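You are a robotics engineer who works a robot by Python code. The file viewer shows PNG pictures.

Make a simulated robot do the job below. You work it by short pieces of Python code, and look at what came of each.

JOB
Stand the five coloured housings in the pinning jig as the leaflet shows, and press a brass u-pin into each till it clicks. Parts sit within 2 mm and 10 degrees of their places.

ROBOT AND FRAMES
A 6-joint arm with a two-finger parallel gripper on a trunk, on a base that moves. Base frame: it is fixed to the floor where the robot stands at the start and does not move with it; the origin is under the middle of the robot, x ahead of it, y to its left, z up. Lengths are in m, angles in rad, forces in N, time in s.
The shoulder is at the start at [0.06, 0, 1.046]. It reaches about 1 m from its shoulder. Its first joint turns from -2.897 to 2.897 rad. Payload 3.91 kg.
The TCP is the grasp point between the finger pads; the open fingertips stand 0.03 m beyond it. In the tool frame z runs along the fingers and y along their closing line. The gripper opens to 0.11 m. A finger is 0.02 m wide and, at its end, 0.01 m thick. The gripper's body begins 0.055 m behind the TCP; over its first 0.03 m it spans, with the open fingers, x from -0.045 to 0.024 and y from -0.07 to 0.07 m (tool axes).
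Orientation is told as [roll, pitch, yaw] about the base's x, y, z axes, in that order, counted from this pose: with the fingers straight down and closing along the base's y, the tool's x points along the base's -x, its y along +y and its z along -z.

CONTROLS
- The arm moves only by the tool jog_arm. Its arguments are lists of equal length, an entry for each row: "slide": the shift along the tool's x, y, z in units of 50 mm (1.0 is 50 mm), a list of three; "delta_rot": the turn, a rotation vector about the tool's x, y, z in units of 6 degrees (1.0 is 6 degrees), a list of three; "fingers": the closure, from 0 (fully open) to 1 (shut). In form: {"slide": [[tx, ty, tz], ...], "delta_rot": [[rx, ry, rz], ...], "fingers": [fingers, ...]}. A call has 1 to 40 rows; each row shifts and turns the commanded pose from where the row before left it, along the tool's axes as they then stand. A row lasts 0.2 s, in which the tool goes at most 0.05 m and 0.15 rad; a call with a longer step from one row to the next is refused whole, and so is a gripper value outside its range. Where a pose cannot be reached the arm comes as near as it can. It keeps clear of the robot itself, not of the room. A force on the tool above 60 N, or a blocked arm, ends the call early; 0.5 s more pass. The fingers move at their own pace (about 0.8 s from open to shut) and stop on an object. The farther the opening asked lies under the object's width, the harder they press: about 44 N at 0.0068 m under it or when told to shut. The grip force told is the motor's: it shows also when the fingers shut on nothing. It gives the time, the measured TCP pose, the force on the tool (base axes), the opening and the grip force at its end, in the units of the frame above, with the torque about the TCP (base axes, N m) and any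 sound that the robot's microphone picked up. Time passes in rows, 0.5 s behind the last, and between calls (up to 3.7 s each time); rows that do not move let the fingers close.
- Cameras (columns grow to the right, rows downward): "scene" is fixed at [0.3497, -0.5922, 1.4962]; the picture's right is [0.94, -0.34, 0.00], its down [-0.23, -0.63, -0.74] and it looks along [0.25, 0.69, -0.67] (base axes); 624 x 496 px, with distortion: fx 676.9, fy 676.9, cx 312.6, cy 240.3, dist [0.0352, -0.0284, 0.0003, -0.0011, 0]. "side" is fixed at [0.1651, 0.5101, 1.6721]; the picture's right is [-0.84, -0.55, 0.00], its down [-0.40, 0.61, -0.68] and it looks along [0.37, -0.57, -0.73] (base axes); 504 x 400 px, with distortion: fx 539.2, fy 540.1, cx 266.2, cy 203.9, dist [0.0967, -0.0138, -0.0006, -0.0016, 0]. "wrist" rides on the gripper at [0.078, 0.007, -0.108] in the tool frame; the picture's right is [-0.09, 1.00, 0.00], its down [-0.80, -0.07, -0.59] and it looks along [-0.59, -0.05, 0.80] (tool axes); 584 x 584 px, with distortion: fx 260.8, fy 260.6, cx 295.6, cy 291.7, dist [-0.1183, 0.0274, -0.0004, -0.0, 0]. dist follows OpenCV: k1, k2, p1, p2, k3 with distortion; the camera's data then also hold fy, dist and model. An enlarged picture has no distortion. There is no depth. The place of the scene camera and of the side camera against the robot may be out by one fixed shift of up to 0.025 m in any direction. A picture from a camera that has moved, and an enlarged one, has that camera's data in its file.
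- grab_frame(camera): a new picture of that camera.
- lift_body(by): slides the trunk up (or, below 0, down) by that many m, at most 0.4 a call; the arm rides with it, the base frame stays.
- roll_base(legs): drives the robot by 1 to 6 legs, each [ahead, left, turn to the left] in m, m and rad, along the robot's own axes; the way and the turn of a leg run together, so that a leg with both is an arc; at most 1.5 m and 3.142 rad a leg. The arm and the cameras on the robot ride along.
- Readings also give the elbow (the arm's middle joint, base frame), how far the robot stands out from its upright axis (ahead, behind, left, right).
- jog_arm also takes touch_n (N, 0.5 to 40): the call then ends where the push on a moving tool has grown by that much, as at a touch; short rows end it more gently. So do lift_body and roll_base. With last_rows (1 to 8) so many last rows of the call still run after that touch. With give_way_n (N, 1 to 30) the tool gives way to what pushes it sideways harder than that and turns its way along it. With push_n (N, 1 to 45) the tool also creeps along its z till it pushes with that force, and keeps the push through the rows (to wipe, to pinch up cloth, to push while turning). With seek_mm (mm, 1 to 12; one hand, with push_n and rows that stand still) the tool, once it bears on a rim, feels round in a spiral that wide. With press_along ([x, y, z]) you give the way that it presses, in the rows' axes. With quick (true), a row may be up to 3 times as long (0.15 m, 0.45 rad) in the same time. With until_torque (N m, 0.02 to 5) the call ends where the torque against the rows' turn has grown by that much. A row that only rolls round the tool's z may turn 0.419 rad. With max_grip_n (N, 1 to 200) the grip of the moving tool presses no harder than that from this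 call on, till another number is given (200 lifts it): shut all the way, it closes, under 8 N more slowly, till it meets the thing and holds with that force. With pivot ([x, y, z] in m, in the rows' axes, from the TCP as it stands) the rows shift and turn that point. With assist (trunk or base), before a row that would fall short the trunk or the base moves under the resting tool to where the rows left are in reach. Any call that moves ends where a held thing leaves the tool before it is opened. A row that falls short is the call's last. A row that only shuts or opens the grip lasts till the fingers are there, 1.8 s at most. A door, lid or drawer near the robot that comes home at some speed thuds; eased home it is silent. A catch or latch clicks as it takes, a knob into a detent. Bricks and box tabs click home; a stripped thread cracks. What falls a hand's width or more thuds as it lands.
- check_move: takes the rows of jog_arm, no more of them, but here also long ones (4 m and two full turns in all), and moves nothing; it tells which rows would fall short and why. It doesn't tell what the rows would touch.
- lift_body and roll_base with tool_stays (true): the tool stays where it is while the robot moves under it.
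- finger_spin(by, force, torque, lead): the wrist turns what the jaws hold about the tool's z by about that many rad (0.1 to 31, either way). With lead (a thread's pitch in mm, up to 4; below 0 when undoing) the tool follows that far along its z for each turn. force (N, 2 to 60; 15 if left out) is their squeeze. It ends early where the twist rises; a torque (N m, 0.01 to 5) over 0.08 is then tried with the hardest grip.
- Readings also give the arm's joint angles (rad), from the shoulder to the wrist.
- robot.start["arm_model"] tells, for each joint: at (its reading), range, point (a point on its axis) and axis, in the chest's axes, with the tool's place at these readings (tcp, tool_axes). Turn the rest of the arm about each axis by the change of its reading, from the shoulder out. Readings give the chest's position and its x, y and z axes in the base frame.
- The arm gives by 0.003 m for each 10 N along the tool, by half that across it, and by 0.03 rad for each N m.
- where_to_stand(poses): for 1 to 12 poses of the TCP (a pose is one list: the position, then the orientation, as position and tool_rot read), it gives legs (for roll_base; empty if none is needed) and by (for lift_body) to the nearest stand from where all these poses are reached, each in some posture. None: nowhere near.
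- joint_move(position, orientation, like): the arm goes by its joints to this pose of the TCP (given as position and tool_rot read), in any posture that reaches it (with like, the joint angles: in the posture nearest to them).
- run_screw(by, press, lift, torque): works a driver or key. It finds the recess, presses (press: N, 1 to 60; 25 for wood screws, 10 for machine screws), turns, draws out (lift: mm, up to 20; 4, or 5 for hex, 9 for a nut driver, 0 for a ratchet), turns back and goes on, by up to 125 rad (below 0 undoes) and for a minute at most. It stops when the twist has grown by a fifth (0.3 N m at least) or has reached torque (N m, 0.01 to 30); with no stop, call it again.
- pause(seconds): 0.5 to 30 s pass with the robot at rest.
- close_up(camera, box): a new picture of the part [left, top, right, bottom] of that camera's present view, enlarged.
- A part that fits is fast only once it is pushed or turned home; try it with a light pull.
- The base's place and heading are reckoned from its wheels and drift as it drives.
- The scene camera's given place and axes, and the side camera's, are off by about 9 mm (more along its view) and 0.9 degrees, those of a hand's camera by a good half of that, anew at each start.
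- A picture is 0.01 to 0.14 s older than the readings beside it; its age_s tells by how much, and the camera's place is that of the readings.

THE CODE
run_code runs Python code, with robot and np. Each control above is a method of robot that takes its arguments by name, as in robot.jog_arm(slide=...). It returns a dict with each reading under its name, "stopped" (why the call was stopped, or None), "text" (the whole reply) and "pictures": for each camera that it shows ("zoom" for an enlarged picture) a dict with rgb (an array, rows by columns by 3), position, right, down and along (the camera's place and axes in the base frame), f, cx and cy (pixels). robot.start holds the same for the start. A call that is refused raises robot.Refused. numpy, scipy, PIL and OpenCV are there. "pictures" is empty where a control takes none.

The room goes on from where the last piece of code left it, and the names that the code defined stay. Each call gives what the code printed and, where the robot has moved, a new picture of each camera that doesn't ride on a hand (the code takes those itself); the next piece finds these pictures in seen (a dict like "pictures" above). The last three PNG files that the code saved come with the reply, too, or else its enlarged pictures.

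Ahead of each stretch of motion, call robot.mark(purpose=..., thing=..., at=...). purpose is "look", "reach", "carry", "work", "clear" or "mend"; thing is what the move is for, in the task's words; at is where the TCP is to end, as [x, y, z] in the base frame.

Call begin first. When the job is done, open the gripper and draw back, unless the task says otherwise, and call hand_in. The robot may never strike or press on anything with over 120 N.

Request:
begin()

```text
The code runs in /workdir/runs/start0.
time_s: 0.0
position: [0.1861, 0.431, 1.1074]
tool_rot: [-0.001, 0.001, 0.0]
ft_force: [-0.1, 0.6, -0.1]
torque: [0.02, 0.01, 0.01]
width: 0.1097
gripper_force: 0.1
joint angles: [-1.433, 0.379, 0.0, 1.484, 0.0, 1.279, 1.433]
elbow: [0.0759, 0.1126, 1.4651]
trunk travel left (down, up): [-0.461, 0.079]
robot x, y, heading: [0.0027, -0.0005, 0.002]
stands out: [0.28, 0.28, 0.501, 0.28]
chest position: [0.0002, 0.0015, 1.0461]
chest axes: [[1.0, 0.0, 0.0002], [0.0, 1.0, -0.0013], [-0.0002, 0.0013, 1.0]]
at 0 s; pictures: scene, side
```

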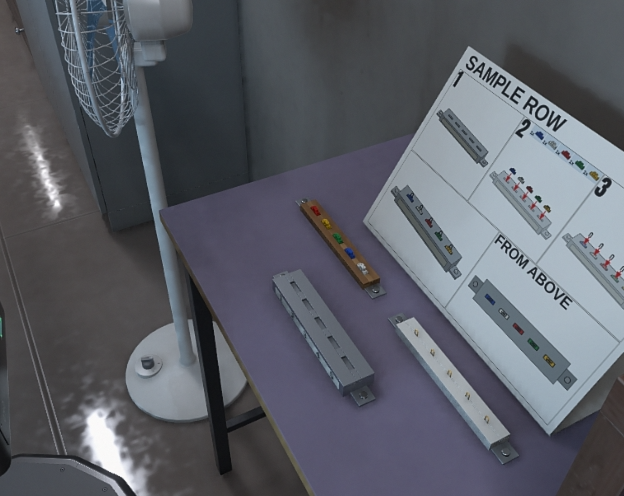

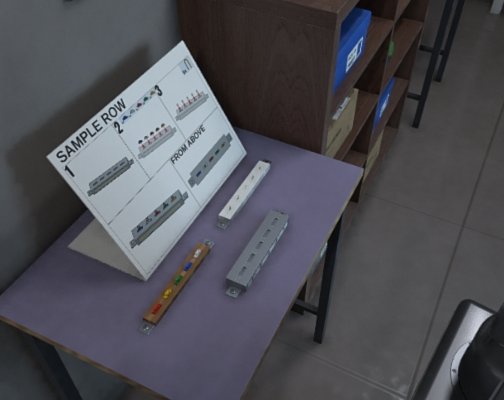

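```python
from PIL import Image
import cv2
print({k:(v if k not in('pictures',) else None) for k,v in robot.start.items()})
def save(p,name):
    Image.fromarray(np.asarray(p['rgb']).astype(np.uint8)).save(name)
def cu(cam,box,name):
    r=robot.close_up(camera=cam,box=box)
    p=r['pictures']['zoom']; save(p,name); return p
z1=cu('scene',[420,40,624,260],'a.png')
z2=cu('scene',[450,220,624,410],'b.png')
z3=cu('side',[40,30,250,290],'c.png')
print({k:v for k,v in z1.items() if k!='rgb'}, z1['rgb'].shape)
```

```text
{'stopped': None, 'text': 'time_s: 0.0\nposition: [0.1861, 0.431, 1.1074]\ntool_rot: [-0.001, 0.001, 0.0]\nft_force: [-0.1, 0.6, -0.1]\ntorque: [0.02, 0.01, 0.01]\nwidth: 0.1097\ngripper_force: 0.1\njoint angles: [-1.433, 0.379, 0.0, 1.484, 0.0, 1.279, 1.433]\nelbow: [0.0759, 0.1126, 1.4651]\ntrunk travel left (down, up): [-0.461, 0.079]\nrobot x, y, heading: [0.0027, -0.0005, 0.002]\nstands out: [0.28, 0.28, 0.501, 0.28]\nchest position: [0.0002, 0.0015, 1.0461]\nchest axes: [[1.0, 0.0, 0.0002], [0.0, 1.0, -0.0013], [-0.0002, 0.0013, 1.0]]', 'time_s': 0.0, 'position': [0.1861, 0.431, 1.1074], 'tool_rot': [-0.001, 0.001, 0.0], 'ft_force': [-0.1, 0.6, -0.1], 'torque': [0.02, 0.01, 0.01], 'width': 0.1097, 'gripper_force': 0.1, 'joint angles': [-1.433, 0.379, 0.0, 1.484, 0.0, 1.279, 1.433], 'elbow': [0.0759, 0.1126, 1.4651], 'trunk travel left (down, up)': [-0.461, 0.079], 'robot x, y, heading': [0.0027, -0.0005, 0.002], 'stands out': [0.28, 0.28, 0.501, 0.28], 'chest position': [0.0002, 0.0015, 1.0461], 'chest axes': [[1.0, 0.0, 0.0002], [0.0, 1.0, -0.0013], [-0.0002, 0.0013, 1.0]], 'pictures': None, 'arm_model': {'at': [-1.43309, 0.37821, 0.0, 1.48353, 0.0, 1.2795, 1.43309], 'range': [[-2.86234, 2.86234], [-1.46608, 2.05949], [0.0, 0.0], [0.03491, 2.6529], [-2.86234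, 2.86234], [-2.00713, 2.00713], [-3.00197, 3.00197]], 'point': [[0.0602, -0.0011, -0.1799], [0.0603, -0.0014, 0.0001], [0.0668, 0.0457, 0.12], [0.0758, 0.1093, 0.4183], [0.0889, 0.2046, 0.3375], [0.1856, 0.428, 0.2675], [0.1856, 0.4281, 0.1975]], 'axis': [[-0.0002, 0.0013, -1.0], [-0.9905, 0.1373, 0.0004], [0.0, 0.0, 0.0], [-0.9905, 0.1373, 0.0004], [0.1314, 0.9493, -0.2856], [-0.9905, 0.1373, 0.0004], [-0.0002, 0.0016, -1.0]], 'slides': [False, False, False, False, False, False, False], 'tcp': [0.1855, 0.4283, 0.0625], 'tool_axes': [[-1.0, 0.0, 0.0002], [0.0, 1.0, 0.0016], [-0.0002, 0.0016, -1.0]]}}
{'position': array([ 0.3497, -0.5922,  1.4962]), 'right': array([ 0.9396, -0.3423,  0.    ]), 'down': array([-0.2305, -0.6327, -0.7393]), 'along': array([ 0.253 ,  0.6946, -0.6734]), 'f': 1532.1, 'cx': -104.7, 'cy': 452.0, 'age_s': 0.054} (497, 624, 3)
at 0 s; pictures: a.png, b.png, c.png
```

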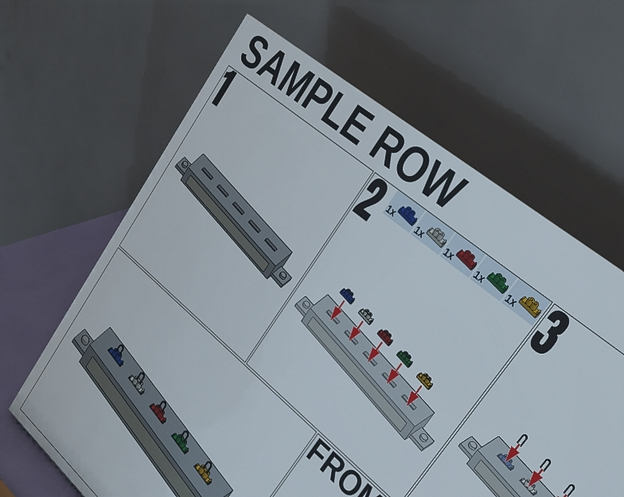

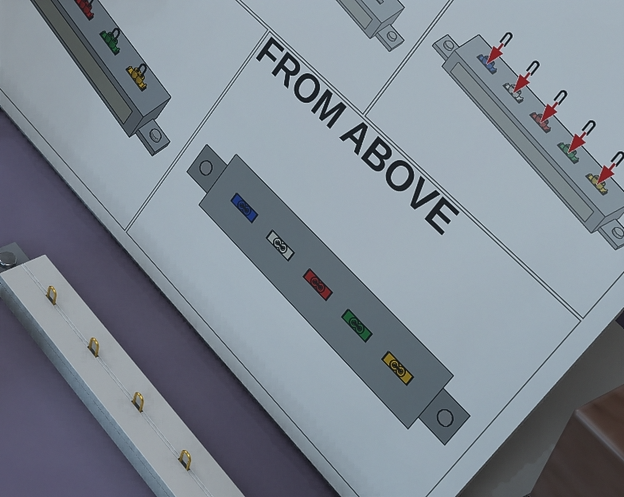

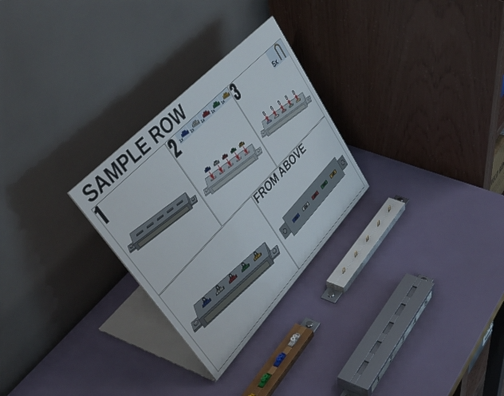

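```python
z1=cu('scene',[260,260,390,410],'a.png')
z2=cu('scene',[290,190,400,300],'b.png')
z3=cu('scene',[380,305,530,470],'c.png')
```

```text
at 0 s; pictures: a.png, b.png, c.png
```

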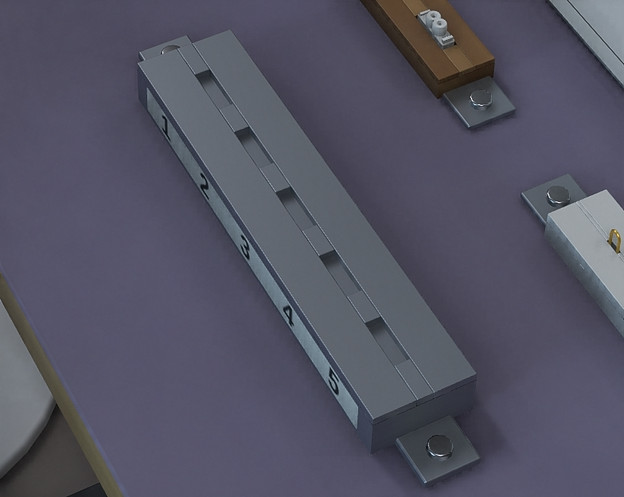

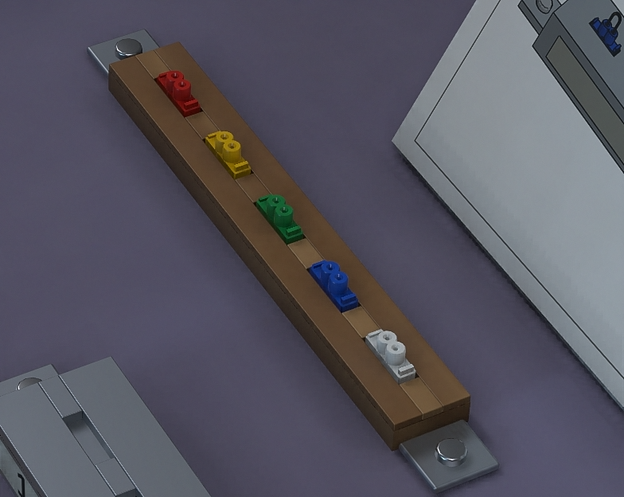

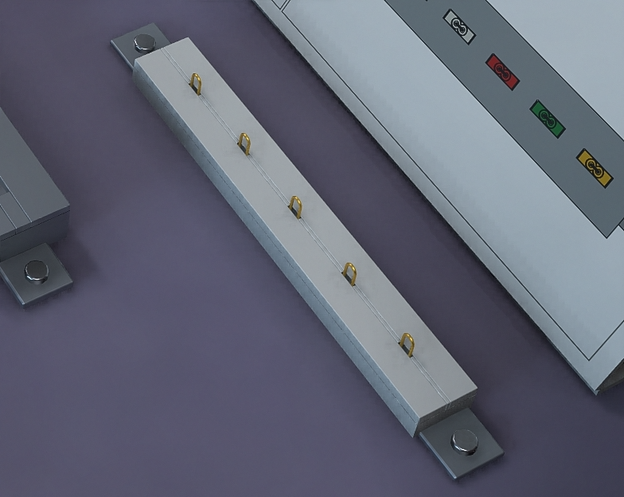

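```python
z1=cu('scene',[510,115,614,198],'a.png')
z2=cu('scene',[380,180,484,285],'b.png')
z3=cu('scene',[475,160,579,243],'c.png')
```

```text
at 0 s; pictures: a.png, b.png, c.png
```

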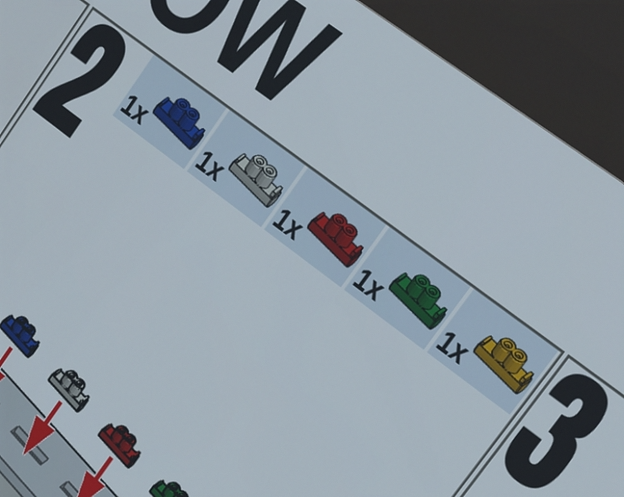

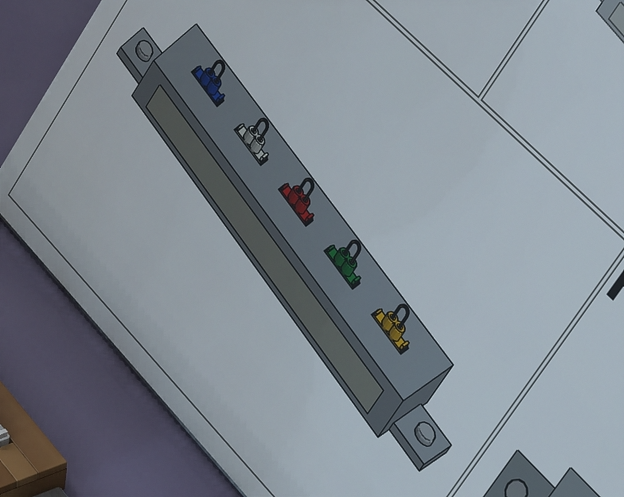

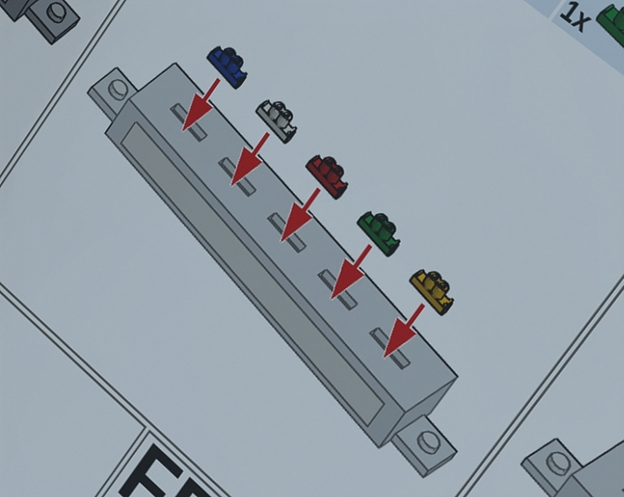

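```python
S1=cu('scene',[260,260,390,410],'s1.png')
S2=cu('scene',[290,190,400,300],'s2.png')
S3=cu('scene',[380,305,530,470],'s3.png')
D1=cu('side',[205,200,315,305],'a.png')
D2=cu('side',[125,232,235,340],'b.png')
D3=cu('side',[195,150,295,235],'c.png')
```

```text
at 0 s; pictures: a.png, b.png, c.png
```

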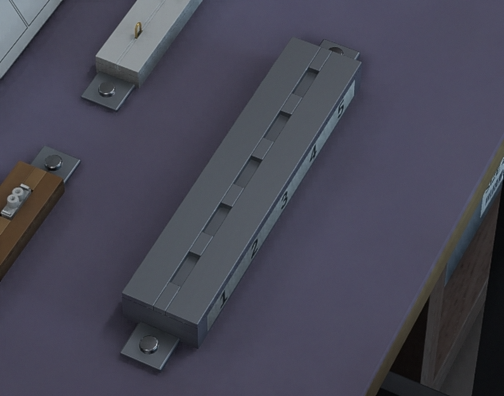

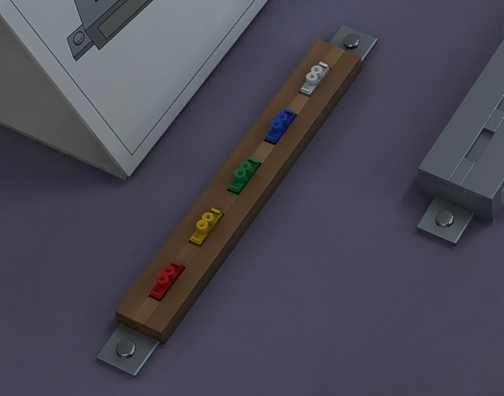

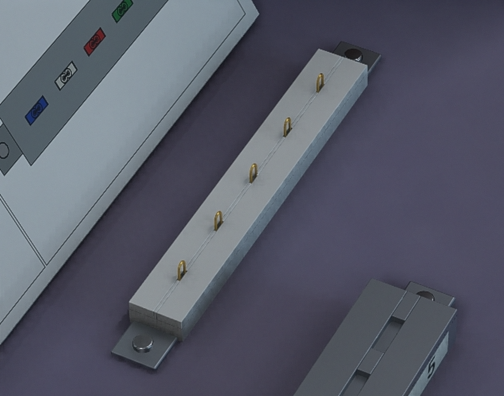

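```python
def ray(p,u,v):
    d=np.array(p['along'])+np.array(p['right'])*(u-p['cx'])/p['f']+np.array(p['down'])*(v-p['cy'])/p.get('fy',p['f'])
    return np.array(p['position'],float),d/np.linalg.norm(d)
def tri(obs):
    A=np.zeros((3,3));b=np.zeros(3);R=[]
    for p,u,v in obs:
        o,d=ray(p,u,v);M=np.eye(3)-np.outer(d,d);A+=M;b+=M@o;R.append((o,M))
    x=np.linalg.solve(A,b)
    return x,[np.linalg.norm(M@(x-o)) for o,M in R]
np.set_printoptions(precision=4,suppress=True,linewidth=160)
pts={
'jig top near1':((S1,138,63),(D1,198,324)),
'jig top far1':((S1,231,30),(D1,122,294)),
'jig top far5':((S1,476,375),(D1,293,38)),
'jig top near5':((S1,373,418),(D1,361,62)),
'slot1':((S1,214,89),(D1,185,269)),
'slot3':((S1,296,209),(D1,248,172)),
'slot5':((S1,388,342),(D1,306,83)),
'rack bolt w':((S2,452,451),(D2,351,40)),
'rack bolt r':((S2,129,46),(D2,126,348)),
'white':((S2,391,343),(D2,315,72)),
'blue':((S2,335,272),(D2,281,120)),
'green':((S2,280,205),(D2,244,169)),
'yellow':((S2,228,141),(D2,206,220)),
'red':((S2,179,79),(D2,167,275)),
'pinr c1':((S3,135,58),(D3,181,322)),
'pinr c2':((S3,189,38),(D3,129,303)),
'pinr c3':((S3,477,388),(D3,319,49)),
'pinr c4':((S3,419,418),(D3,367,66)),
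'pin1 top':((S3,196,74),(D3,181,261)),
'pin3 top':((S3,296,197),(D3,253,164)),
'pin5 top':((S3,407,334),(D3,321,74)),
}
P0={}
for k,o in pts.items():
    x,e=tri(o);P0[k]=x;print(k,x,np.round(e,4))
```

```text
jig top near1 [0.5197 0.043  0.8251] [0.0028 0.0028]
jig top far1 [0.5626 0.0486 0.8244] [0.003 0.003]
jig top far5 [ 0.5879 -0.1487  0.8213] [0.0038 0.0038]
jig top near5 [ 0.5455 -0.1536  0.8219] [0.0034 0.0034]
slot1 [0.5447 0.0185 0.8244] [0.0029 0.0029]
slot3 [ 0.5539 -0.0527  0.8231] [0.0032 0.0032]
slot5 [ 0.5633 -0.1239  0.8216] [0.0037 0.0037]
rack bolt w [ 0.6532 -0.0108  0.8082] [0.0028 0.0028]
rack bolt r [0.6245 0.206  0.8123] [0.0024 0.0024]
white [0.6478 0.0262 0.8225] [0.0027 0.0027]
blue [0.6431 0.0617 0.823 ] [0.0031 0.0031]
green [0.6385 0.0973 0.8236] [0.0027 0.0027]
yellow [0.6339 0.1326 0.8243] [0.0025 0.0025]
red [0.6291 0.1683 0.8247] [0.0029 0.0029]
pinr c1 [ 0.6487 -0.0831  0.8162] [0.0034 0.0034]
pinr c2 [ 0.6761 -0.0802  0.8153] [0.0035 0.0035]
pinr c3 [ 0.7005 -0.2732  0.8139] [0.004 0.004]
pinr c4 [ 0.6736 -0.2764  0.8132] [0.004 0.004]
pin1 top [ 0.6652 -0.107   0.8256] [0.0032 0.0032]
pin3 top [ 0.6743 -0.178   0.8247] [0.0034 0.0034]
pin5 top [ 0.6829 -0.2489  0.8243] [0.0038 0.0038]
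at 0 s; pictures: none, as the robot has not moved
```

```python
r=robot.grab_frame(camera='wrist'); W0=r['pictures']['wrist']; save(W0,'a.png')
print({k:v for k,v in W0.items() if k!='rgb'})
print(r['text'])
Z1=cu('scene',[340,245,380,280],'b.png')
Z2=cu('scene',[460,390,500,430],'c.png')
```

```text
{'position': array([0.1059, 0.4381, 1.2164]), 'right': array([ 0.0893,  0.996 , -0.0002]), 'down': array([ 0.8016, -0.0717,  0.5935]), 'along': array([ 0.5911, -0.0533, -0.8049]), 'f': 260.8, 'cx': 295.6, 'cy': 291.7, 'fy': 260.6, 'dist': array([-0.1183,  0.0274, -0.0004, -0.    ,  0.    ]), 'model': 'radial', 'age_s': 0.045}
taken
at 0 s; pictures: a.png, b.png, c.png
```

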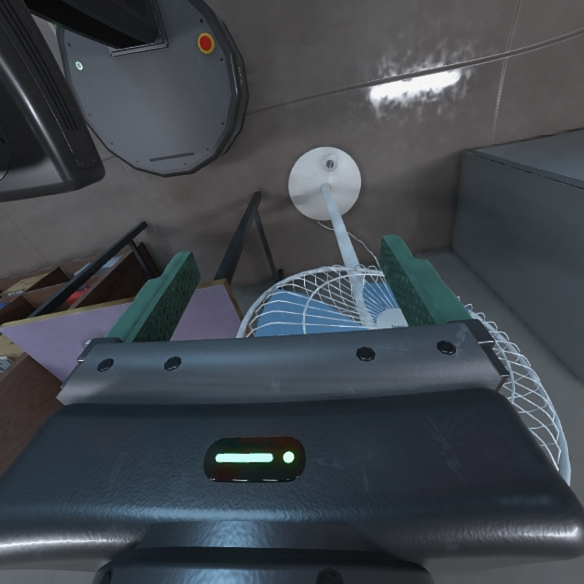

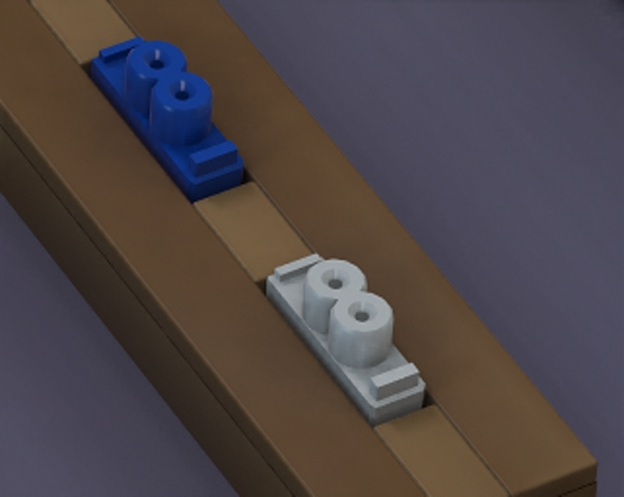

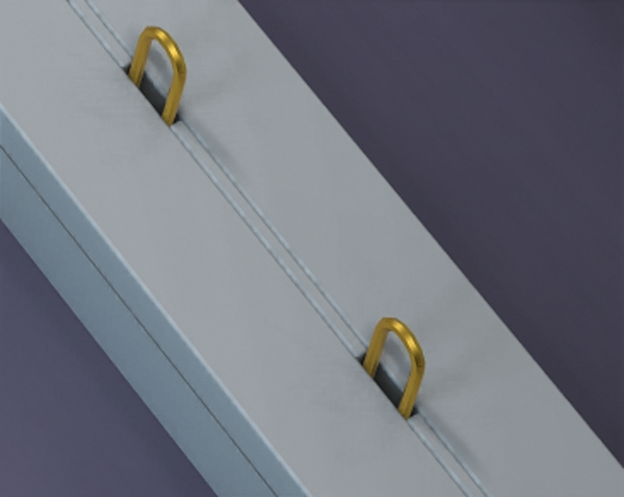

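```python
Z1=cu('scene',[555,143,605,183],'a.png')
Z2=cu('scene',[304,202,356,246],'b.png')
Z3=cu('scene',[505,318,565,372],'c.png')
```

```text
at 0 s; pictures: a.png, b.png, c.png
```

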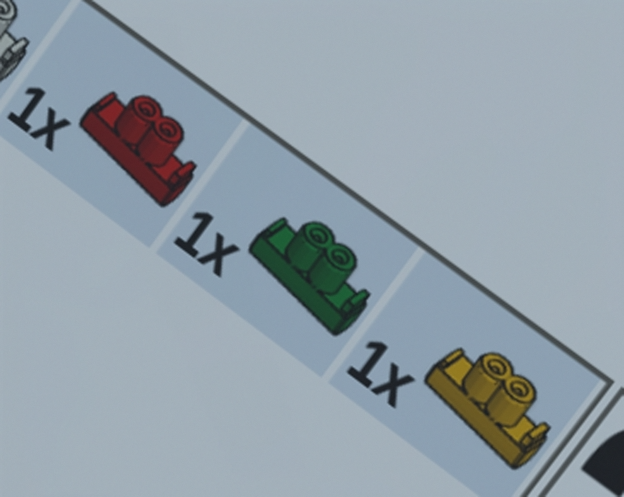

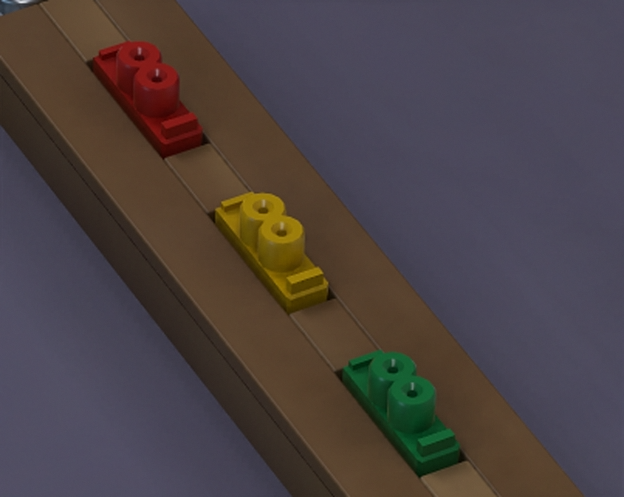

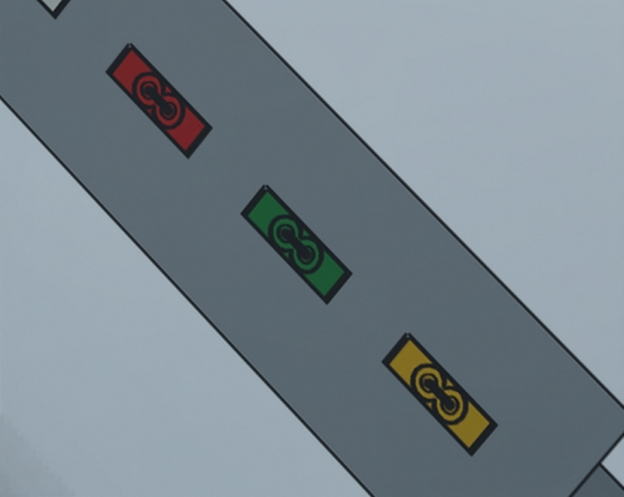

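```python
Z4=cu('side',[172,245,212,290],'a.png')
Z5=cu('side',[145,272,190,317],'b.png')
Z6=cu('side',[172,52,200,80],'c.png')
```

```text
at 0 s; pictures: a.png, b.png, c.png
```

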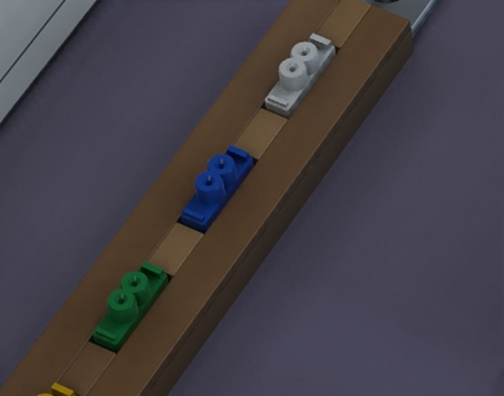

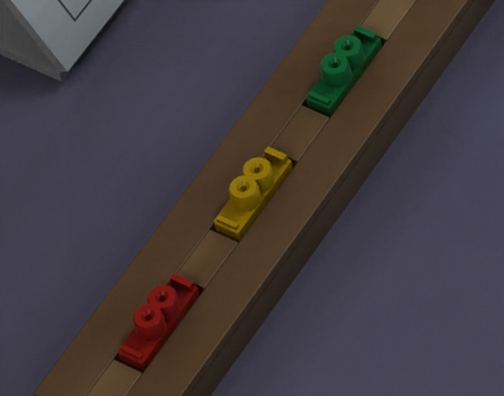

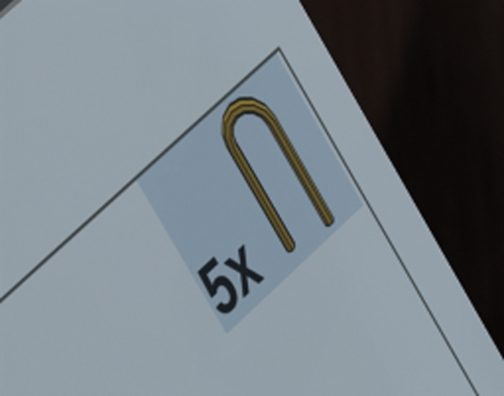

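```python
def undist(p,u,v):
    if 'dist' in p:
        K=np.array([[p['f'],0,p['cx']],[0,p.get('fy',p['f']),p['cy']],[0,0,1.]])
        q=cv2.undistortPointsIter(np.array([[[u,v]]],float),K,np.array(p['dist'],float),None,None,(3,100,1e-10))[0,0]
        return q
    return np.array([(u-p['cx'])/p['f'],(v-p['cy'])/p.get('fy',p['f'])])
def ray(p,u,v):
    q=undist(p,u,v)
    d=np.array(p['along'])+np.array(p['right'])*q[0]+np.array(p['down'])*q[1]
    return np.array(p['position'],float),d/np.linalg.norm(d)
def onz(p,u,v,z):
    o,d=ray(p,u,v);return o+d*(z-o[2])/d[2]
SC=robot.start['pictures']['scene'];SD=robot.start['pictures']['side']
print('fan base',onz(SC,187,360,0.04),onz(W0,326,187,0.04))
print('fan hub', tri([(SC,100,5),(W0,365,320)]))
print('leaf TL',tri([(SC,470,46),(SD,47,156)]))
print('leaf BL',tri([(SC,363,221),(SD,145,280)]))
print('leaf BR',tri([(SC,550,434),(SD,246,153)]))
fb=onz(SC,187,360,0.04)
for uv in [(58,10),(75,80),(115,135),(135,100),(190,10),(148,60)]:
    o,d=ray(SC,*uv); print(uv,[o+d*(yy-o[1])/d[1] for yy in (fb[1],fb[1]-0.2)])
# fingers in wrist picture
Z=cu('wrist',[100,220,240,360],'a.png')
Z_=cu('wrist',[350,210,490,350],'b.png')
FO1,FO2=Z,Z_
print({k:v for k,v in Z.items() if k!='rgb'},Z['rgb'].shape)
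```

```text
fan base [0.4195 0.5788 0.04  ] [0.4123 0.5443 0.04  ]
fan hub (array([0.3643, 0.517 , 1.0059]), [np.float64(0.04390393499077533), np.float64(0.04390393499077529)])
leaf TL (array([0.8416, 0.1413, 1.0679]), [np.float64(0.003803236469322418), np.float64(0.0038032364693223416)])
leaf BL (array([0.6944, 0.129 , 0.8108]), [np.float64(0.0014163049799302823), np.float64(0.0014163049799300238)])
leaf BR (array([ 0.7474, -0.2849,  0.8063]), [np.float64(0.003994016562467655), np.float64(0.003994016562467572)])
(58, 10) [array([0.3275, 0.5788, 1.0172]), array([0.3313, 0.3788, 1.099 ])]
(75, 80) [array([0.3249, 0.5788, 0.889 ]), array([0.3291, 0.3788, 0.9927])]
(115, 135) [array([0.3702, 0.5788, 0.7627]), array([0.3667, 0.3788, 0.888 ])]
(135, 100) [array([0.4203, 0.5788, 0.8295]), array([0.4083, 0.3788, 0.9434])]
(190, 10) [array([0.545 , 0.5788, 0.9858]), array([0.5116, 0.3788, 1.073 ])]
(148, 60) [array([0.4572, 0.5788, 0.9049]), array([0.4389, 0.3788, 1.0059])]
{'position': array([0.1059, 0.4381, 1.2164]), 'right': array([ 0.0893,  0.996 , -0.0002]), 'down': array([ 0.8016, -0.0717,  0.5935]), 'along': array([ 0.5911, -0.0533, -0.8049]), 'f': 982.4, 'cx': 794.4, 'cy': 298.4, 'age_s': 0.045} (584, 584, 3)
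at 0 s; pictures: a.png, b.png
```

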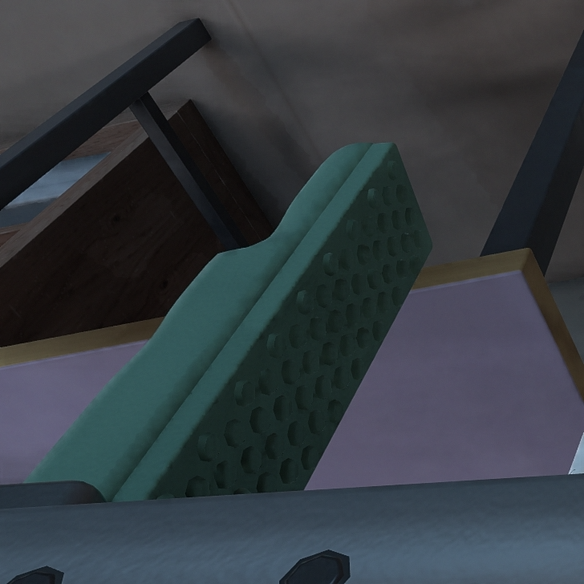

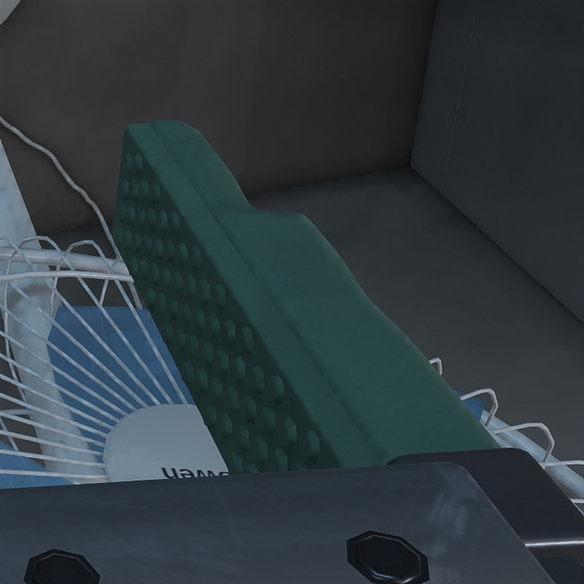

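```python
from scipy.spatial.transform import Rotation as Rot, Slerp
from scipy.interpolate import CubicSpline, BSpline
from scipy.optimize import least_squares
R0=np.diag([-1.,1,-1])
def Rrpy(rpy): return Rot.from_euler('xyz',rpy).as_matrix()@R0
def pose(r): return np.array(r['position'],float),Rrpy(r['tool_rot'])
def proj(p,X):
    d=np.atleast_2d(X)-np.array(p['position'])
    z=d@np.array(p['along']);x=d@np.array(p['right'])/z;y=d@np.array(p['down'])/z
    if 'dist' in p:
        k1,k2,p1,p2,k3=p['dist'];r2=x*x+y*y;s=1+k1*r2+k2*r2*r2+k3*r2**3
        x,y=x*s+2*p1*x*y+p2*(r2+2*x*x),y*s+p1*(r2+2*y*y)+2*p2*x*y
    return np.c_[p['cx']+p['f']*x,p['cy']+p.get('fy',p['f'])*y]
p_s,R_s=pose(robot.start)
for Z,sg,uvs in ((FO1,-1,[(395,143),(432,250),(115,500),(305,490)]),(FO2,1,[(127,125),(113,232),(345,467),(230,473)])):
    print(proj(Z,[p_s+R_s@np.array([x,sg*0.05485,0.03]) for x in (0.01,-0.01)]))
    for uv in uvs:
        o,d=ray(Z,*uv);o=R_s.T@(o-p_s);d=R_s.T@d
        print(uv,o+d*(sg*0.05485-o[1])/d[1])
def rows_from(p0,Rr0,P,RR):
    sl=[];dr=[];p=p0;R=Rr0
    for q,Q in zip(P,RR):
        sl.append((R.T@(q-p)/0.05).tolist());dr.append((Rot.from_matrix(R.T@Q).as_rotvec()/np.radians(6)).tolist());p=q;R=Q
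    return sl,dr
def bez(ctrl,n=600):
    ctrl=np.array(ctrl,float);m=len(ctrl);k=min(3,m-1)
    t=np.r_[[0]*k,np.linspace(0,1,m-k+1),[1]*k]
    return BSpline(t,ctrl,k)(np.linspace(0,1,n))
def timed(C,vmax=0.04,acc=0.012,nmin=2):
    s=np.r_[0,np.cumsum(np.linalg.norm(np.diff(C,axis=0),axis=1))];L=s[-1]
    n=nmin
    while True:
        v=np.minimum(vmax,acc*(np.minimum(np.arange(n),np.arange(n)[::-1])+0.5))
        if v.sum()>=L:break
        n+=1
    u=np.cumsum(v)/v.sum()
    return np.c_[[np.interp(u*L,s,C[:,i]) for i in range(3)]].T,u
YAW=np.radians(7.4)
RG=Rrpy([0,0,YAW-np.pi/2])
C=bez([p_s,[0.19,0.30,1.115],[0.28,0.17,1.115],[0.44,0.08,1.05],[0.54,0.05,0.96]])
P,u=timed(C)
sp=Slerp([0,1],Rot.from_matrix([R_s,RG]))
sl,dr=rows_from(p_s,R_s,P,sp(np.clip(u,0,1)).as_matrix())
fg=(np.clip(u*2,0,1)*0.8).tolist()
print(P,len(P))
print(robot.check_move(slide=sl,delta_rot=dr,fingers=fg)['text'])
```

```text
[[446.6419 161.8657]
 [481.4976 264.8914]]
(395, 143) [ 0.0208 -0.0548  0.0157]
(432, 250) [ 0.0031 -0.0549  0.0149]
(115, 500) [ 0.0235 -0.0549 -0.0531]
(305, 490) [ 0.003  -0.0549 -0.0332]
[[144.2741 146.7602]
 [129.5805 257.3671]]
(127, 125) [0.0093 0.0549 0.0395]
(113, 232) [-0.0111  0.0549  0.0402]
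(345, 467) [ 0.0085  0.0549 -0.039 ]
(230, 473) [-0.0129  0.0549 -0.0179]
[[0.1863 0.4253 1.1077]
 [0.1872 0.4082 1.1087]
 [0.1901 0.3798 1.1101]
 [0.1968 0.3423 1.1116]
 [0.2076 0.3057 1.1123]
 [0.223  0.2708 1.1118]
 [0.2431 0.2385 1.1097]
 [0.2672 0.2093 1.1057]
 [0.2941 0.183  1.0996]
 [0.3227 0.1591 1.0915]
 [0.3524 0.1375 1.0811]
 [0.3826 0.1182 1.0681]
 [0.413  0.1012 1.0525]
 [0.4431 0.0864 1.0346]
 [0.4729 0.0735 1.0144]
 [0.5019 0.0625 0.9923]
 [0.5233 0.0552 0.9747]
 [0.5358 0.0513 0.9637]
 [0.54   0.05   0.96  ]] 19
every row is in reach
at 0 s; pictures: scene, side
```

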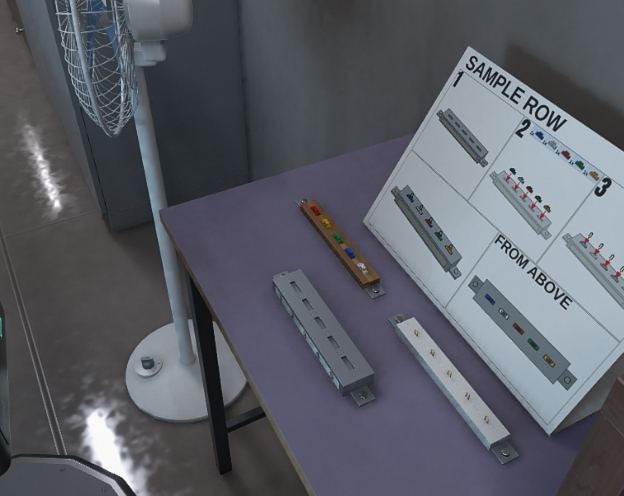

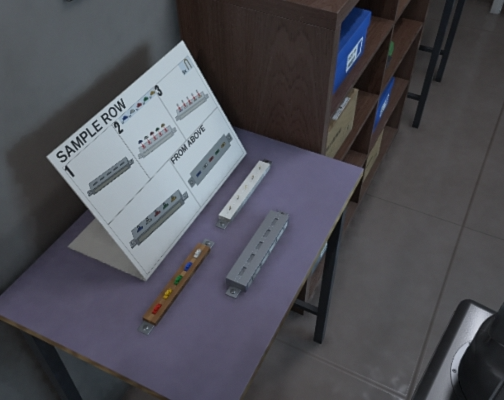

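```python
def cuq(cam,box): return robot.close_up(camera=cam,box=[float(b) for b in box])['pictures']['zoom']
REF={}
for nm,b in {'j1':[262,262,366,345],'j2':[290,325,394,408],'h1':[285,192,389,275],'h2':[300,220,404,303],'p1':[380,308,484,391],'p2':[425,385,529,468]}.items():
    REF['sc_'+nm]=cuq('scene',b)
for nm,b in {'j1':[215,238,299,305],'j2':[225,200,309,267],'h1':[125,272,209,339],'h2':[150,232,234,299],'p1':[200,168,284,235],'p2':[205,150,289,217]}.items():
    REF['sd_'+nm]=cuq('side',b)
LOG=[]
CMD={'p':p_s.copy(),'R':R_s.copy(),'f':0.0}
def brief(r):
    return ' | '.join(f"{k}={r.get(k)}" for k in ('time_s','position','tool_rot','ft_force','torque','width','gripper_force','stopped'))
def run(P,RR=None,F=None,show=True,**kw):
    global last
    P=np.atleast_2d(P);n=len(P)
    if RR is None: RR=[CMD['R']]*n
    if F is None: F=[CMD['f']]*n
    if np.isscalar(F): F=[F]*n
    sl,dr=rows_from(CMD['p'],CMD['R'],P,RR)
    r=robot.jog_arm(slide=sl,delta_rot=dr,fingers=[float(f) for f in F],**kw)
    CMD['p']=np.array(P[-1]);CMD['R']=np.array(RR[-1]);CMD['f']=F[-1]
    LOG.append((dict(CMD),{k:v for k,v in r.items() if k!='pictures'}));last=r
    if show: print(brief(r),' err mm',np.round((np.array(r['position'])-CMD['p'])*1000,2))
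    return r
C=bez([p_s,[0.19,0.30,1.115],[0.28,0.17,1.115],[0.43,0.085,1.06],[0.53,0.06,0.97]])
P,u=timed(C)
robot.mark(purpose='reach',thing='blue housing',at=[0.643,0.062,0.85])
r=run(P,sp(np.clip(u,0,1)).as_matrix(),np.clip(u*2,0,1)*0.8)
print(r['text']); print(r['pictures'].keys())
WA=robot.grab_frame(camera='wrist')['pictures']['wrist'];save(WA,'a.png')
print({k:v for k,v in WA.items() if k!='rgb'})
```

```text
time_s=4.8 | position=[0.53, 0.0592, 0.9703] | tool_rot=[0.0, -0.001, -1.441] | ft_force=[0.3, -0.5, 0.3] | torque=[0.01, 0.03, 0.02] | width=0.022 | gripper_force=0.1 | stopped=None  err mm [ 0.  -0.8  0.3]
time_s: 4.8
position: [0.53, 0.0592, 0.9703]
tool_rot: [0.0, -0.001, -1.441]
ft_force: [0.3, -0.5, 0.3]
torque: [0.01, 0.03, 0.02]
width: 0.022
gripper_force: 0.1
joint angles: [-0.265, 0.607, 0.0, 1.588, -0.002, 0.944, 1.709]
elbow: [0.2561, 0.0519, 1.4282]
joints allow a turn about the tool's z of: [1.222, -4.712]
trunk travel left (down, up): [-0.461, 0.079]
robot x, y, heading: [0.0027, -0.0005, 0.002]
stands out: [0.588, 0.28, 0.28, 0.28]
chest position: [0.0006, 0.001, 1.0455]
chest axes: [[1.0, 0.0, -0.0011], [0.0, 1.0, -0.0004], [0.0011, 0.0004, 1.0]]
dict_keys([])
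{'position': array([0.5245, 0.1386, 1.0782]), 'right': array([ 0.9991,  0.0428, -0.0001]), 'down': array([ 0.0344, -0.8019,  0.5965]), 'along': array([ 0.0254, -0.596 , -0.8026]), 'f': 260.8, 'cx': 295.6, 'cy': 291.7, 'fy': 260.6, 'dist': array([-0.1183,  0.0274, -0.0004, -0.    ,  0.    ]), 'model': 'radial', 'age_s': 0.033}
at 5 s; pictures: scene, side, a.png
```

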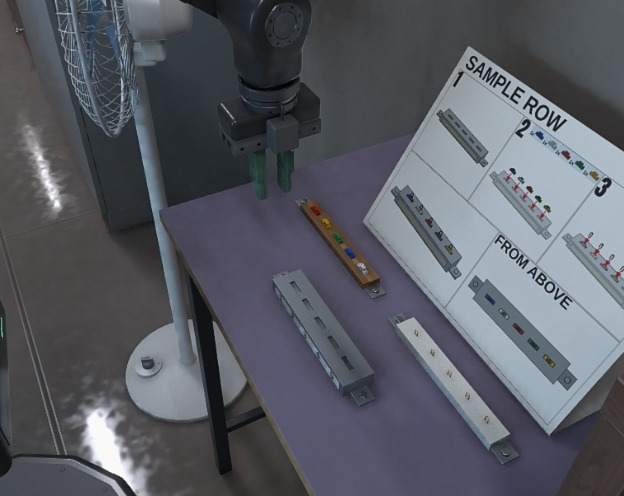

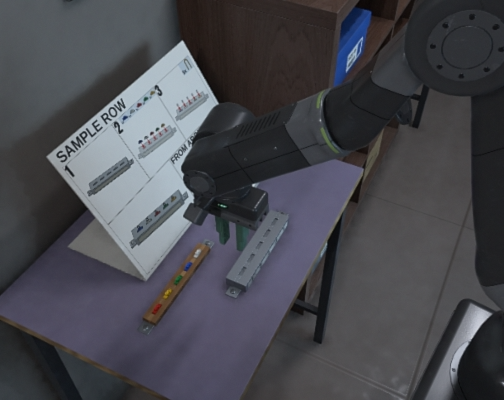

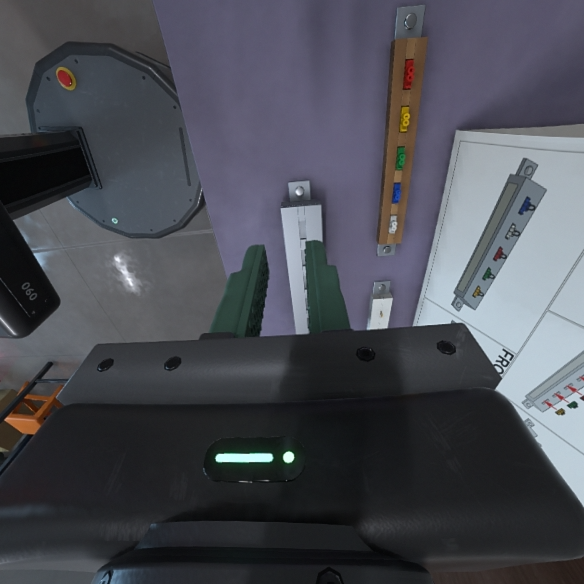

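```python
def wz(X=None,half=49,uv=None,name=None,cam='wrist'):
    if uv is None:
        f=robot.grab_frame(camera=cam)['pictures'][cam]
        uv=proj(f,X)[0]
    W,H={'wrist':(584,584),'scene':(624,496),'side':(504,400)}[cam]
    hy=half*H/W
    u=np.clip(uv[0],half,W-half);v=np.clip(uv[1],hy,H-hy)
    p=cuq(cam,[u-half,v-hy,u+half,v+hy]);p['tcp']=pose(last);p['cmd']=dict(CMD);p['width']=last['width']
    if name: save(p,name)
    return p
A1=wz(uv=(402,190),half=70,name='a.png')
A2=wz(uv=(292,228),half=55,name='b.png')
A3=wz(uv=(408,75),half=75,name='c.png')
A4=wz(uv=(382,280),half=49)
A5=wz(uv=(292,285),half=55)
AS=wz(uv=(272,175),half=52,cam='scene')
AD=wz(uv=(235,228),half=42,cam='side')
for a in (A1,A2,A3): print(a['f'],a['cx'],a['cy'],a['position'])
```

```text
960.4 -134.8 700.2 [0.5245 0.1386 1.0782]
1338.3 311.3 628.4 [0.5245 0.1386 1.0782]
816.4 -104.5 1044.7 [0.5245 0.1386 1.0782]
at 5 s; pictures: a.png, b.png, c.png
```

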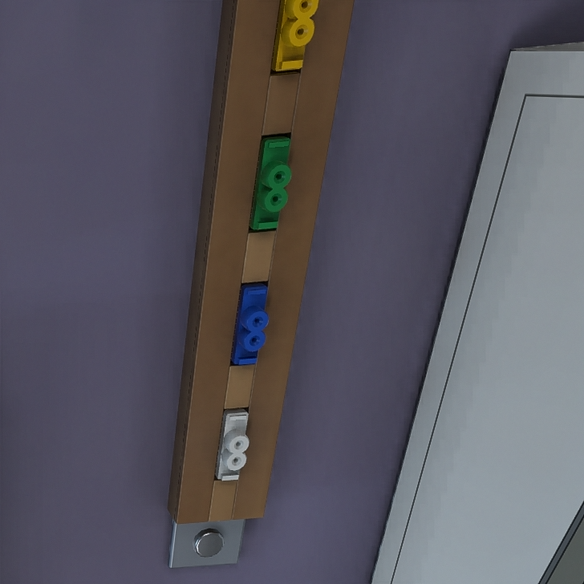

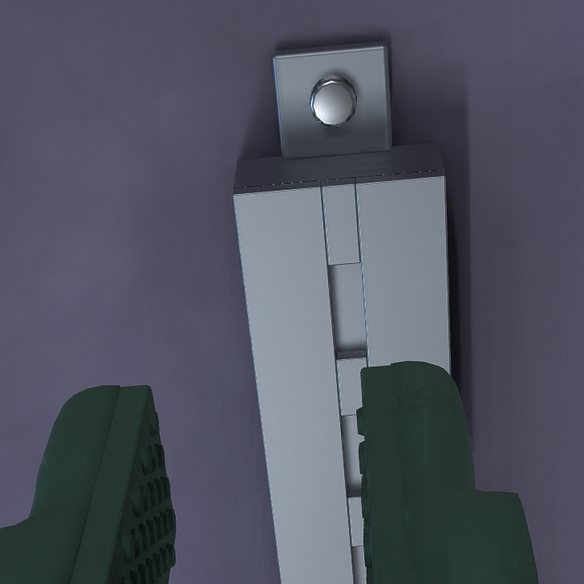

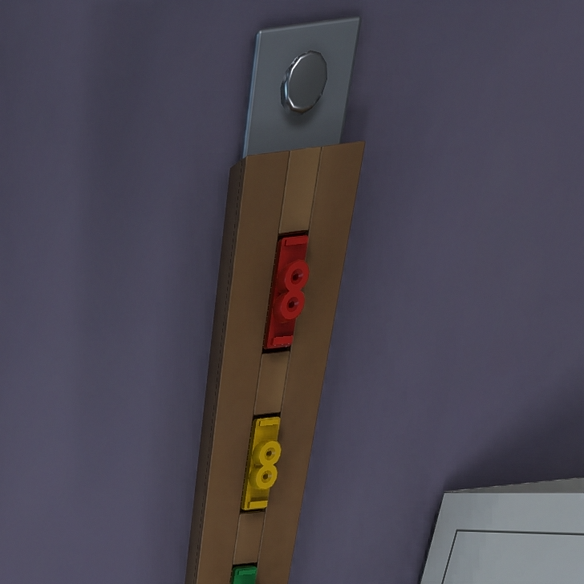

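```python
save(AS,'a.png');save(AD,'b.png');save(A4,'c.png')
```

```text
at 5 s; pictures: a.png, b.png, c.png
```

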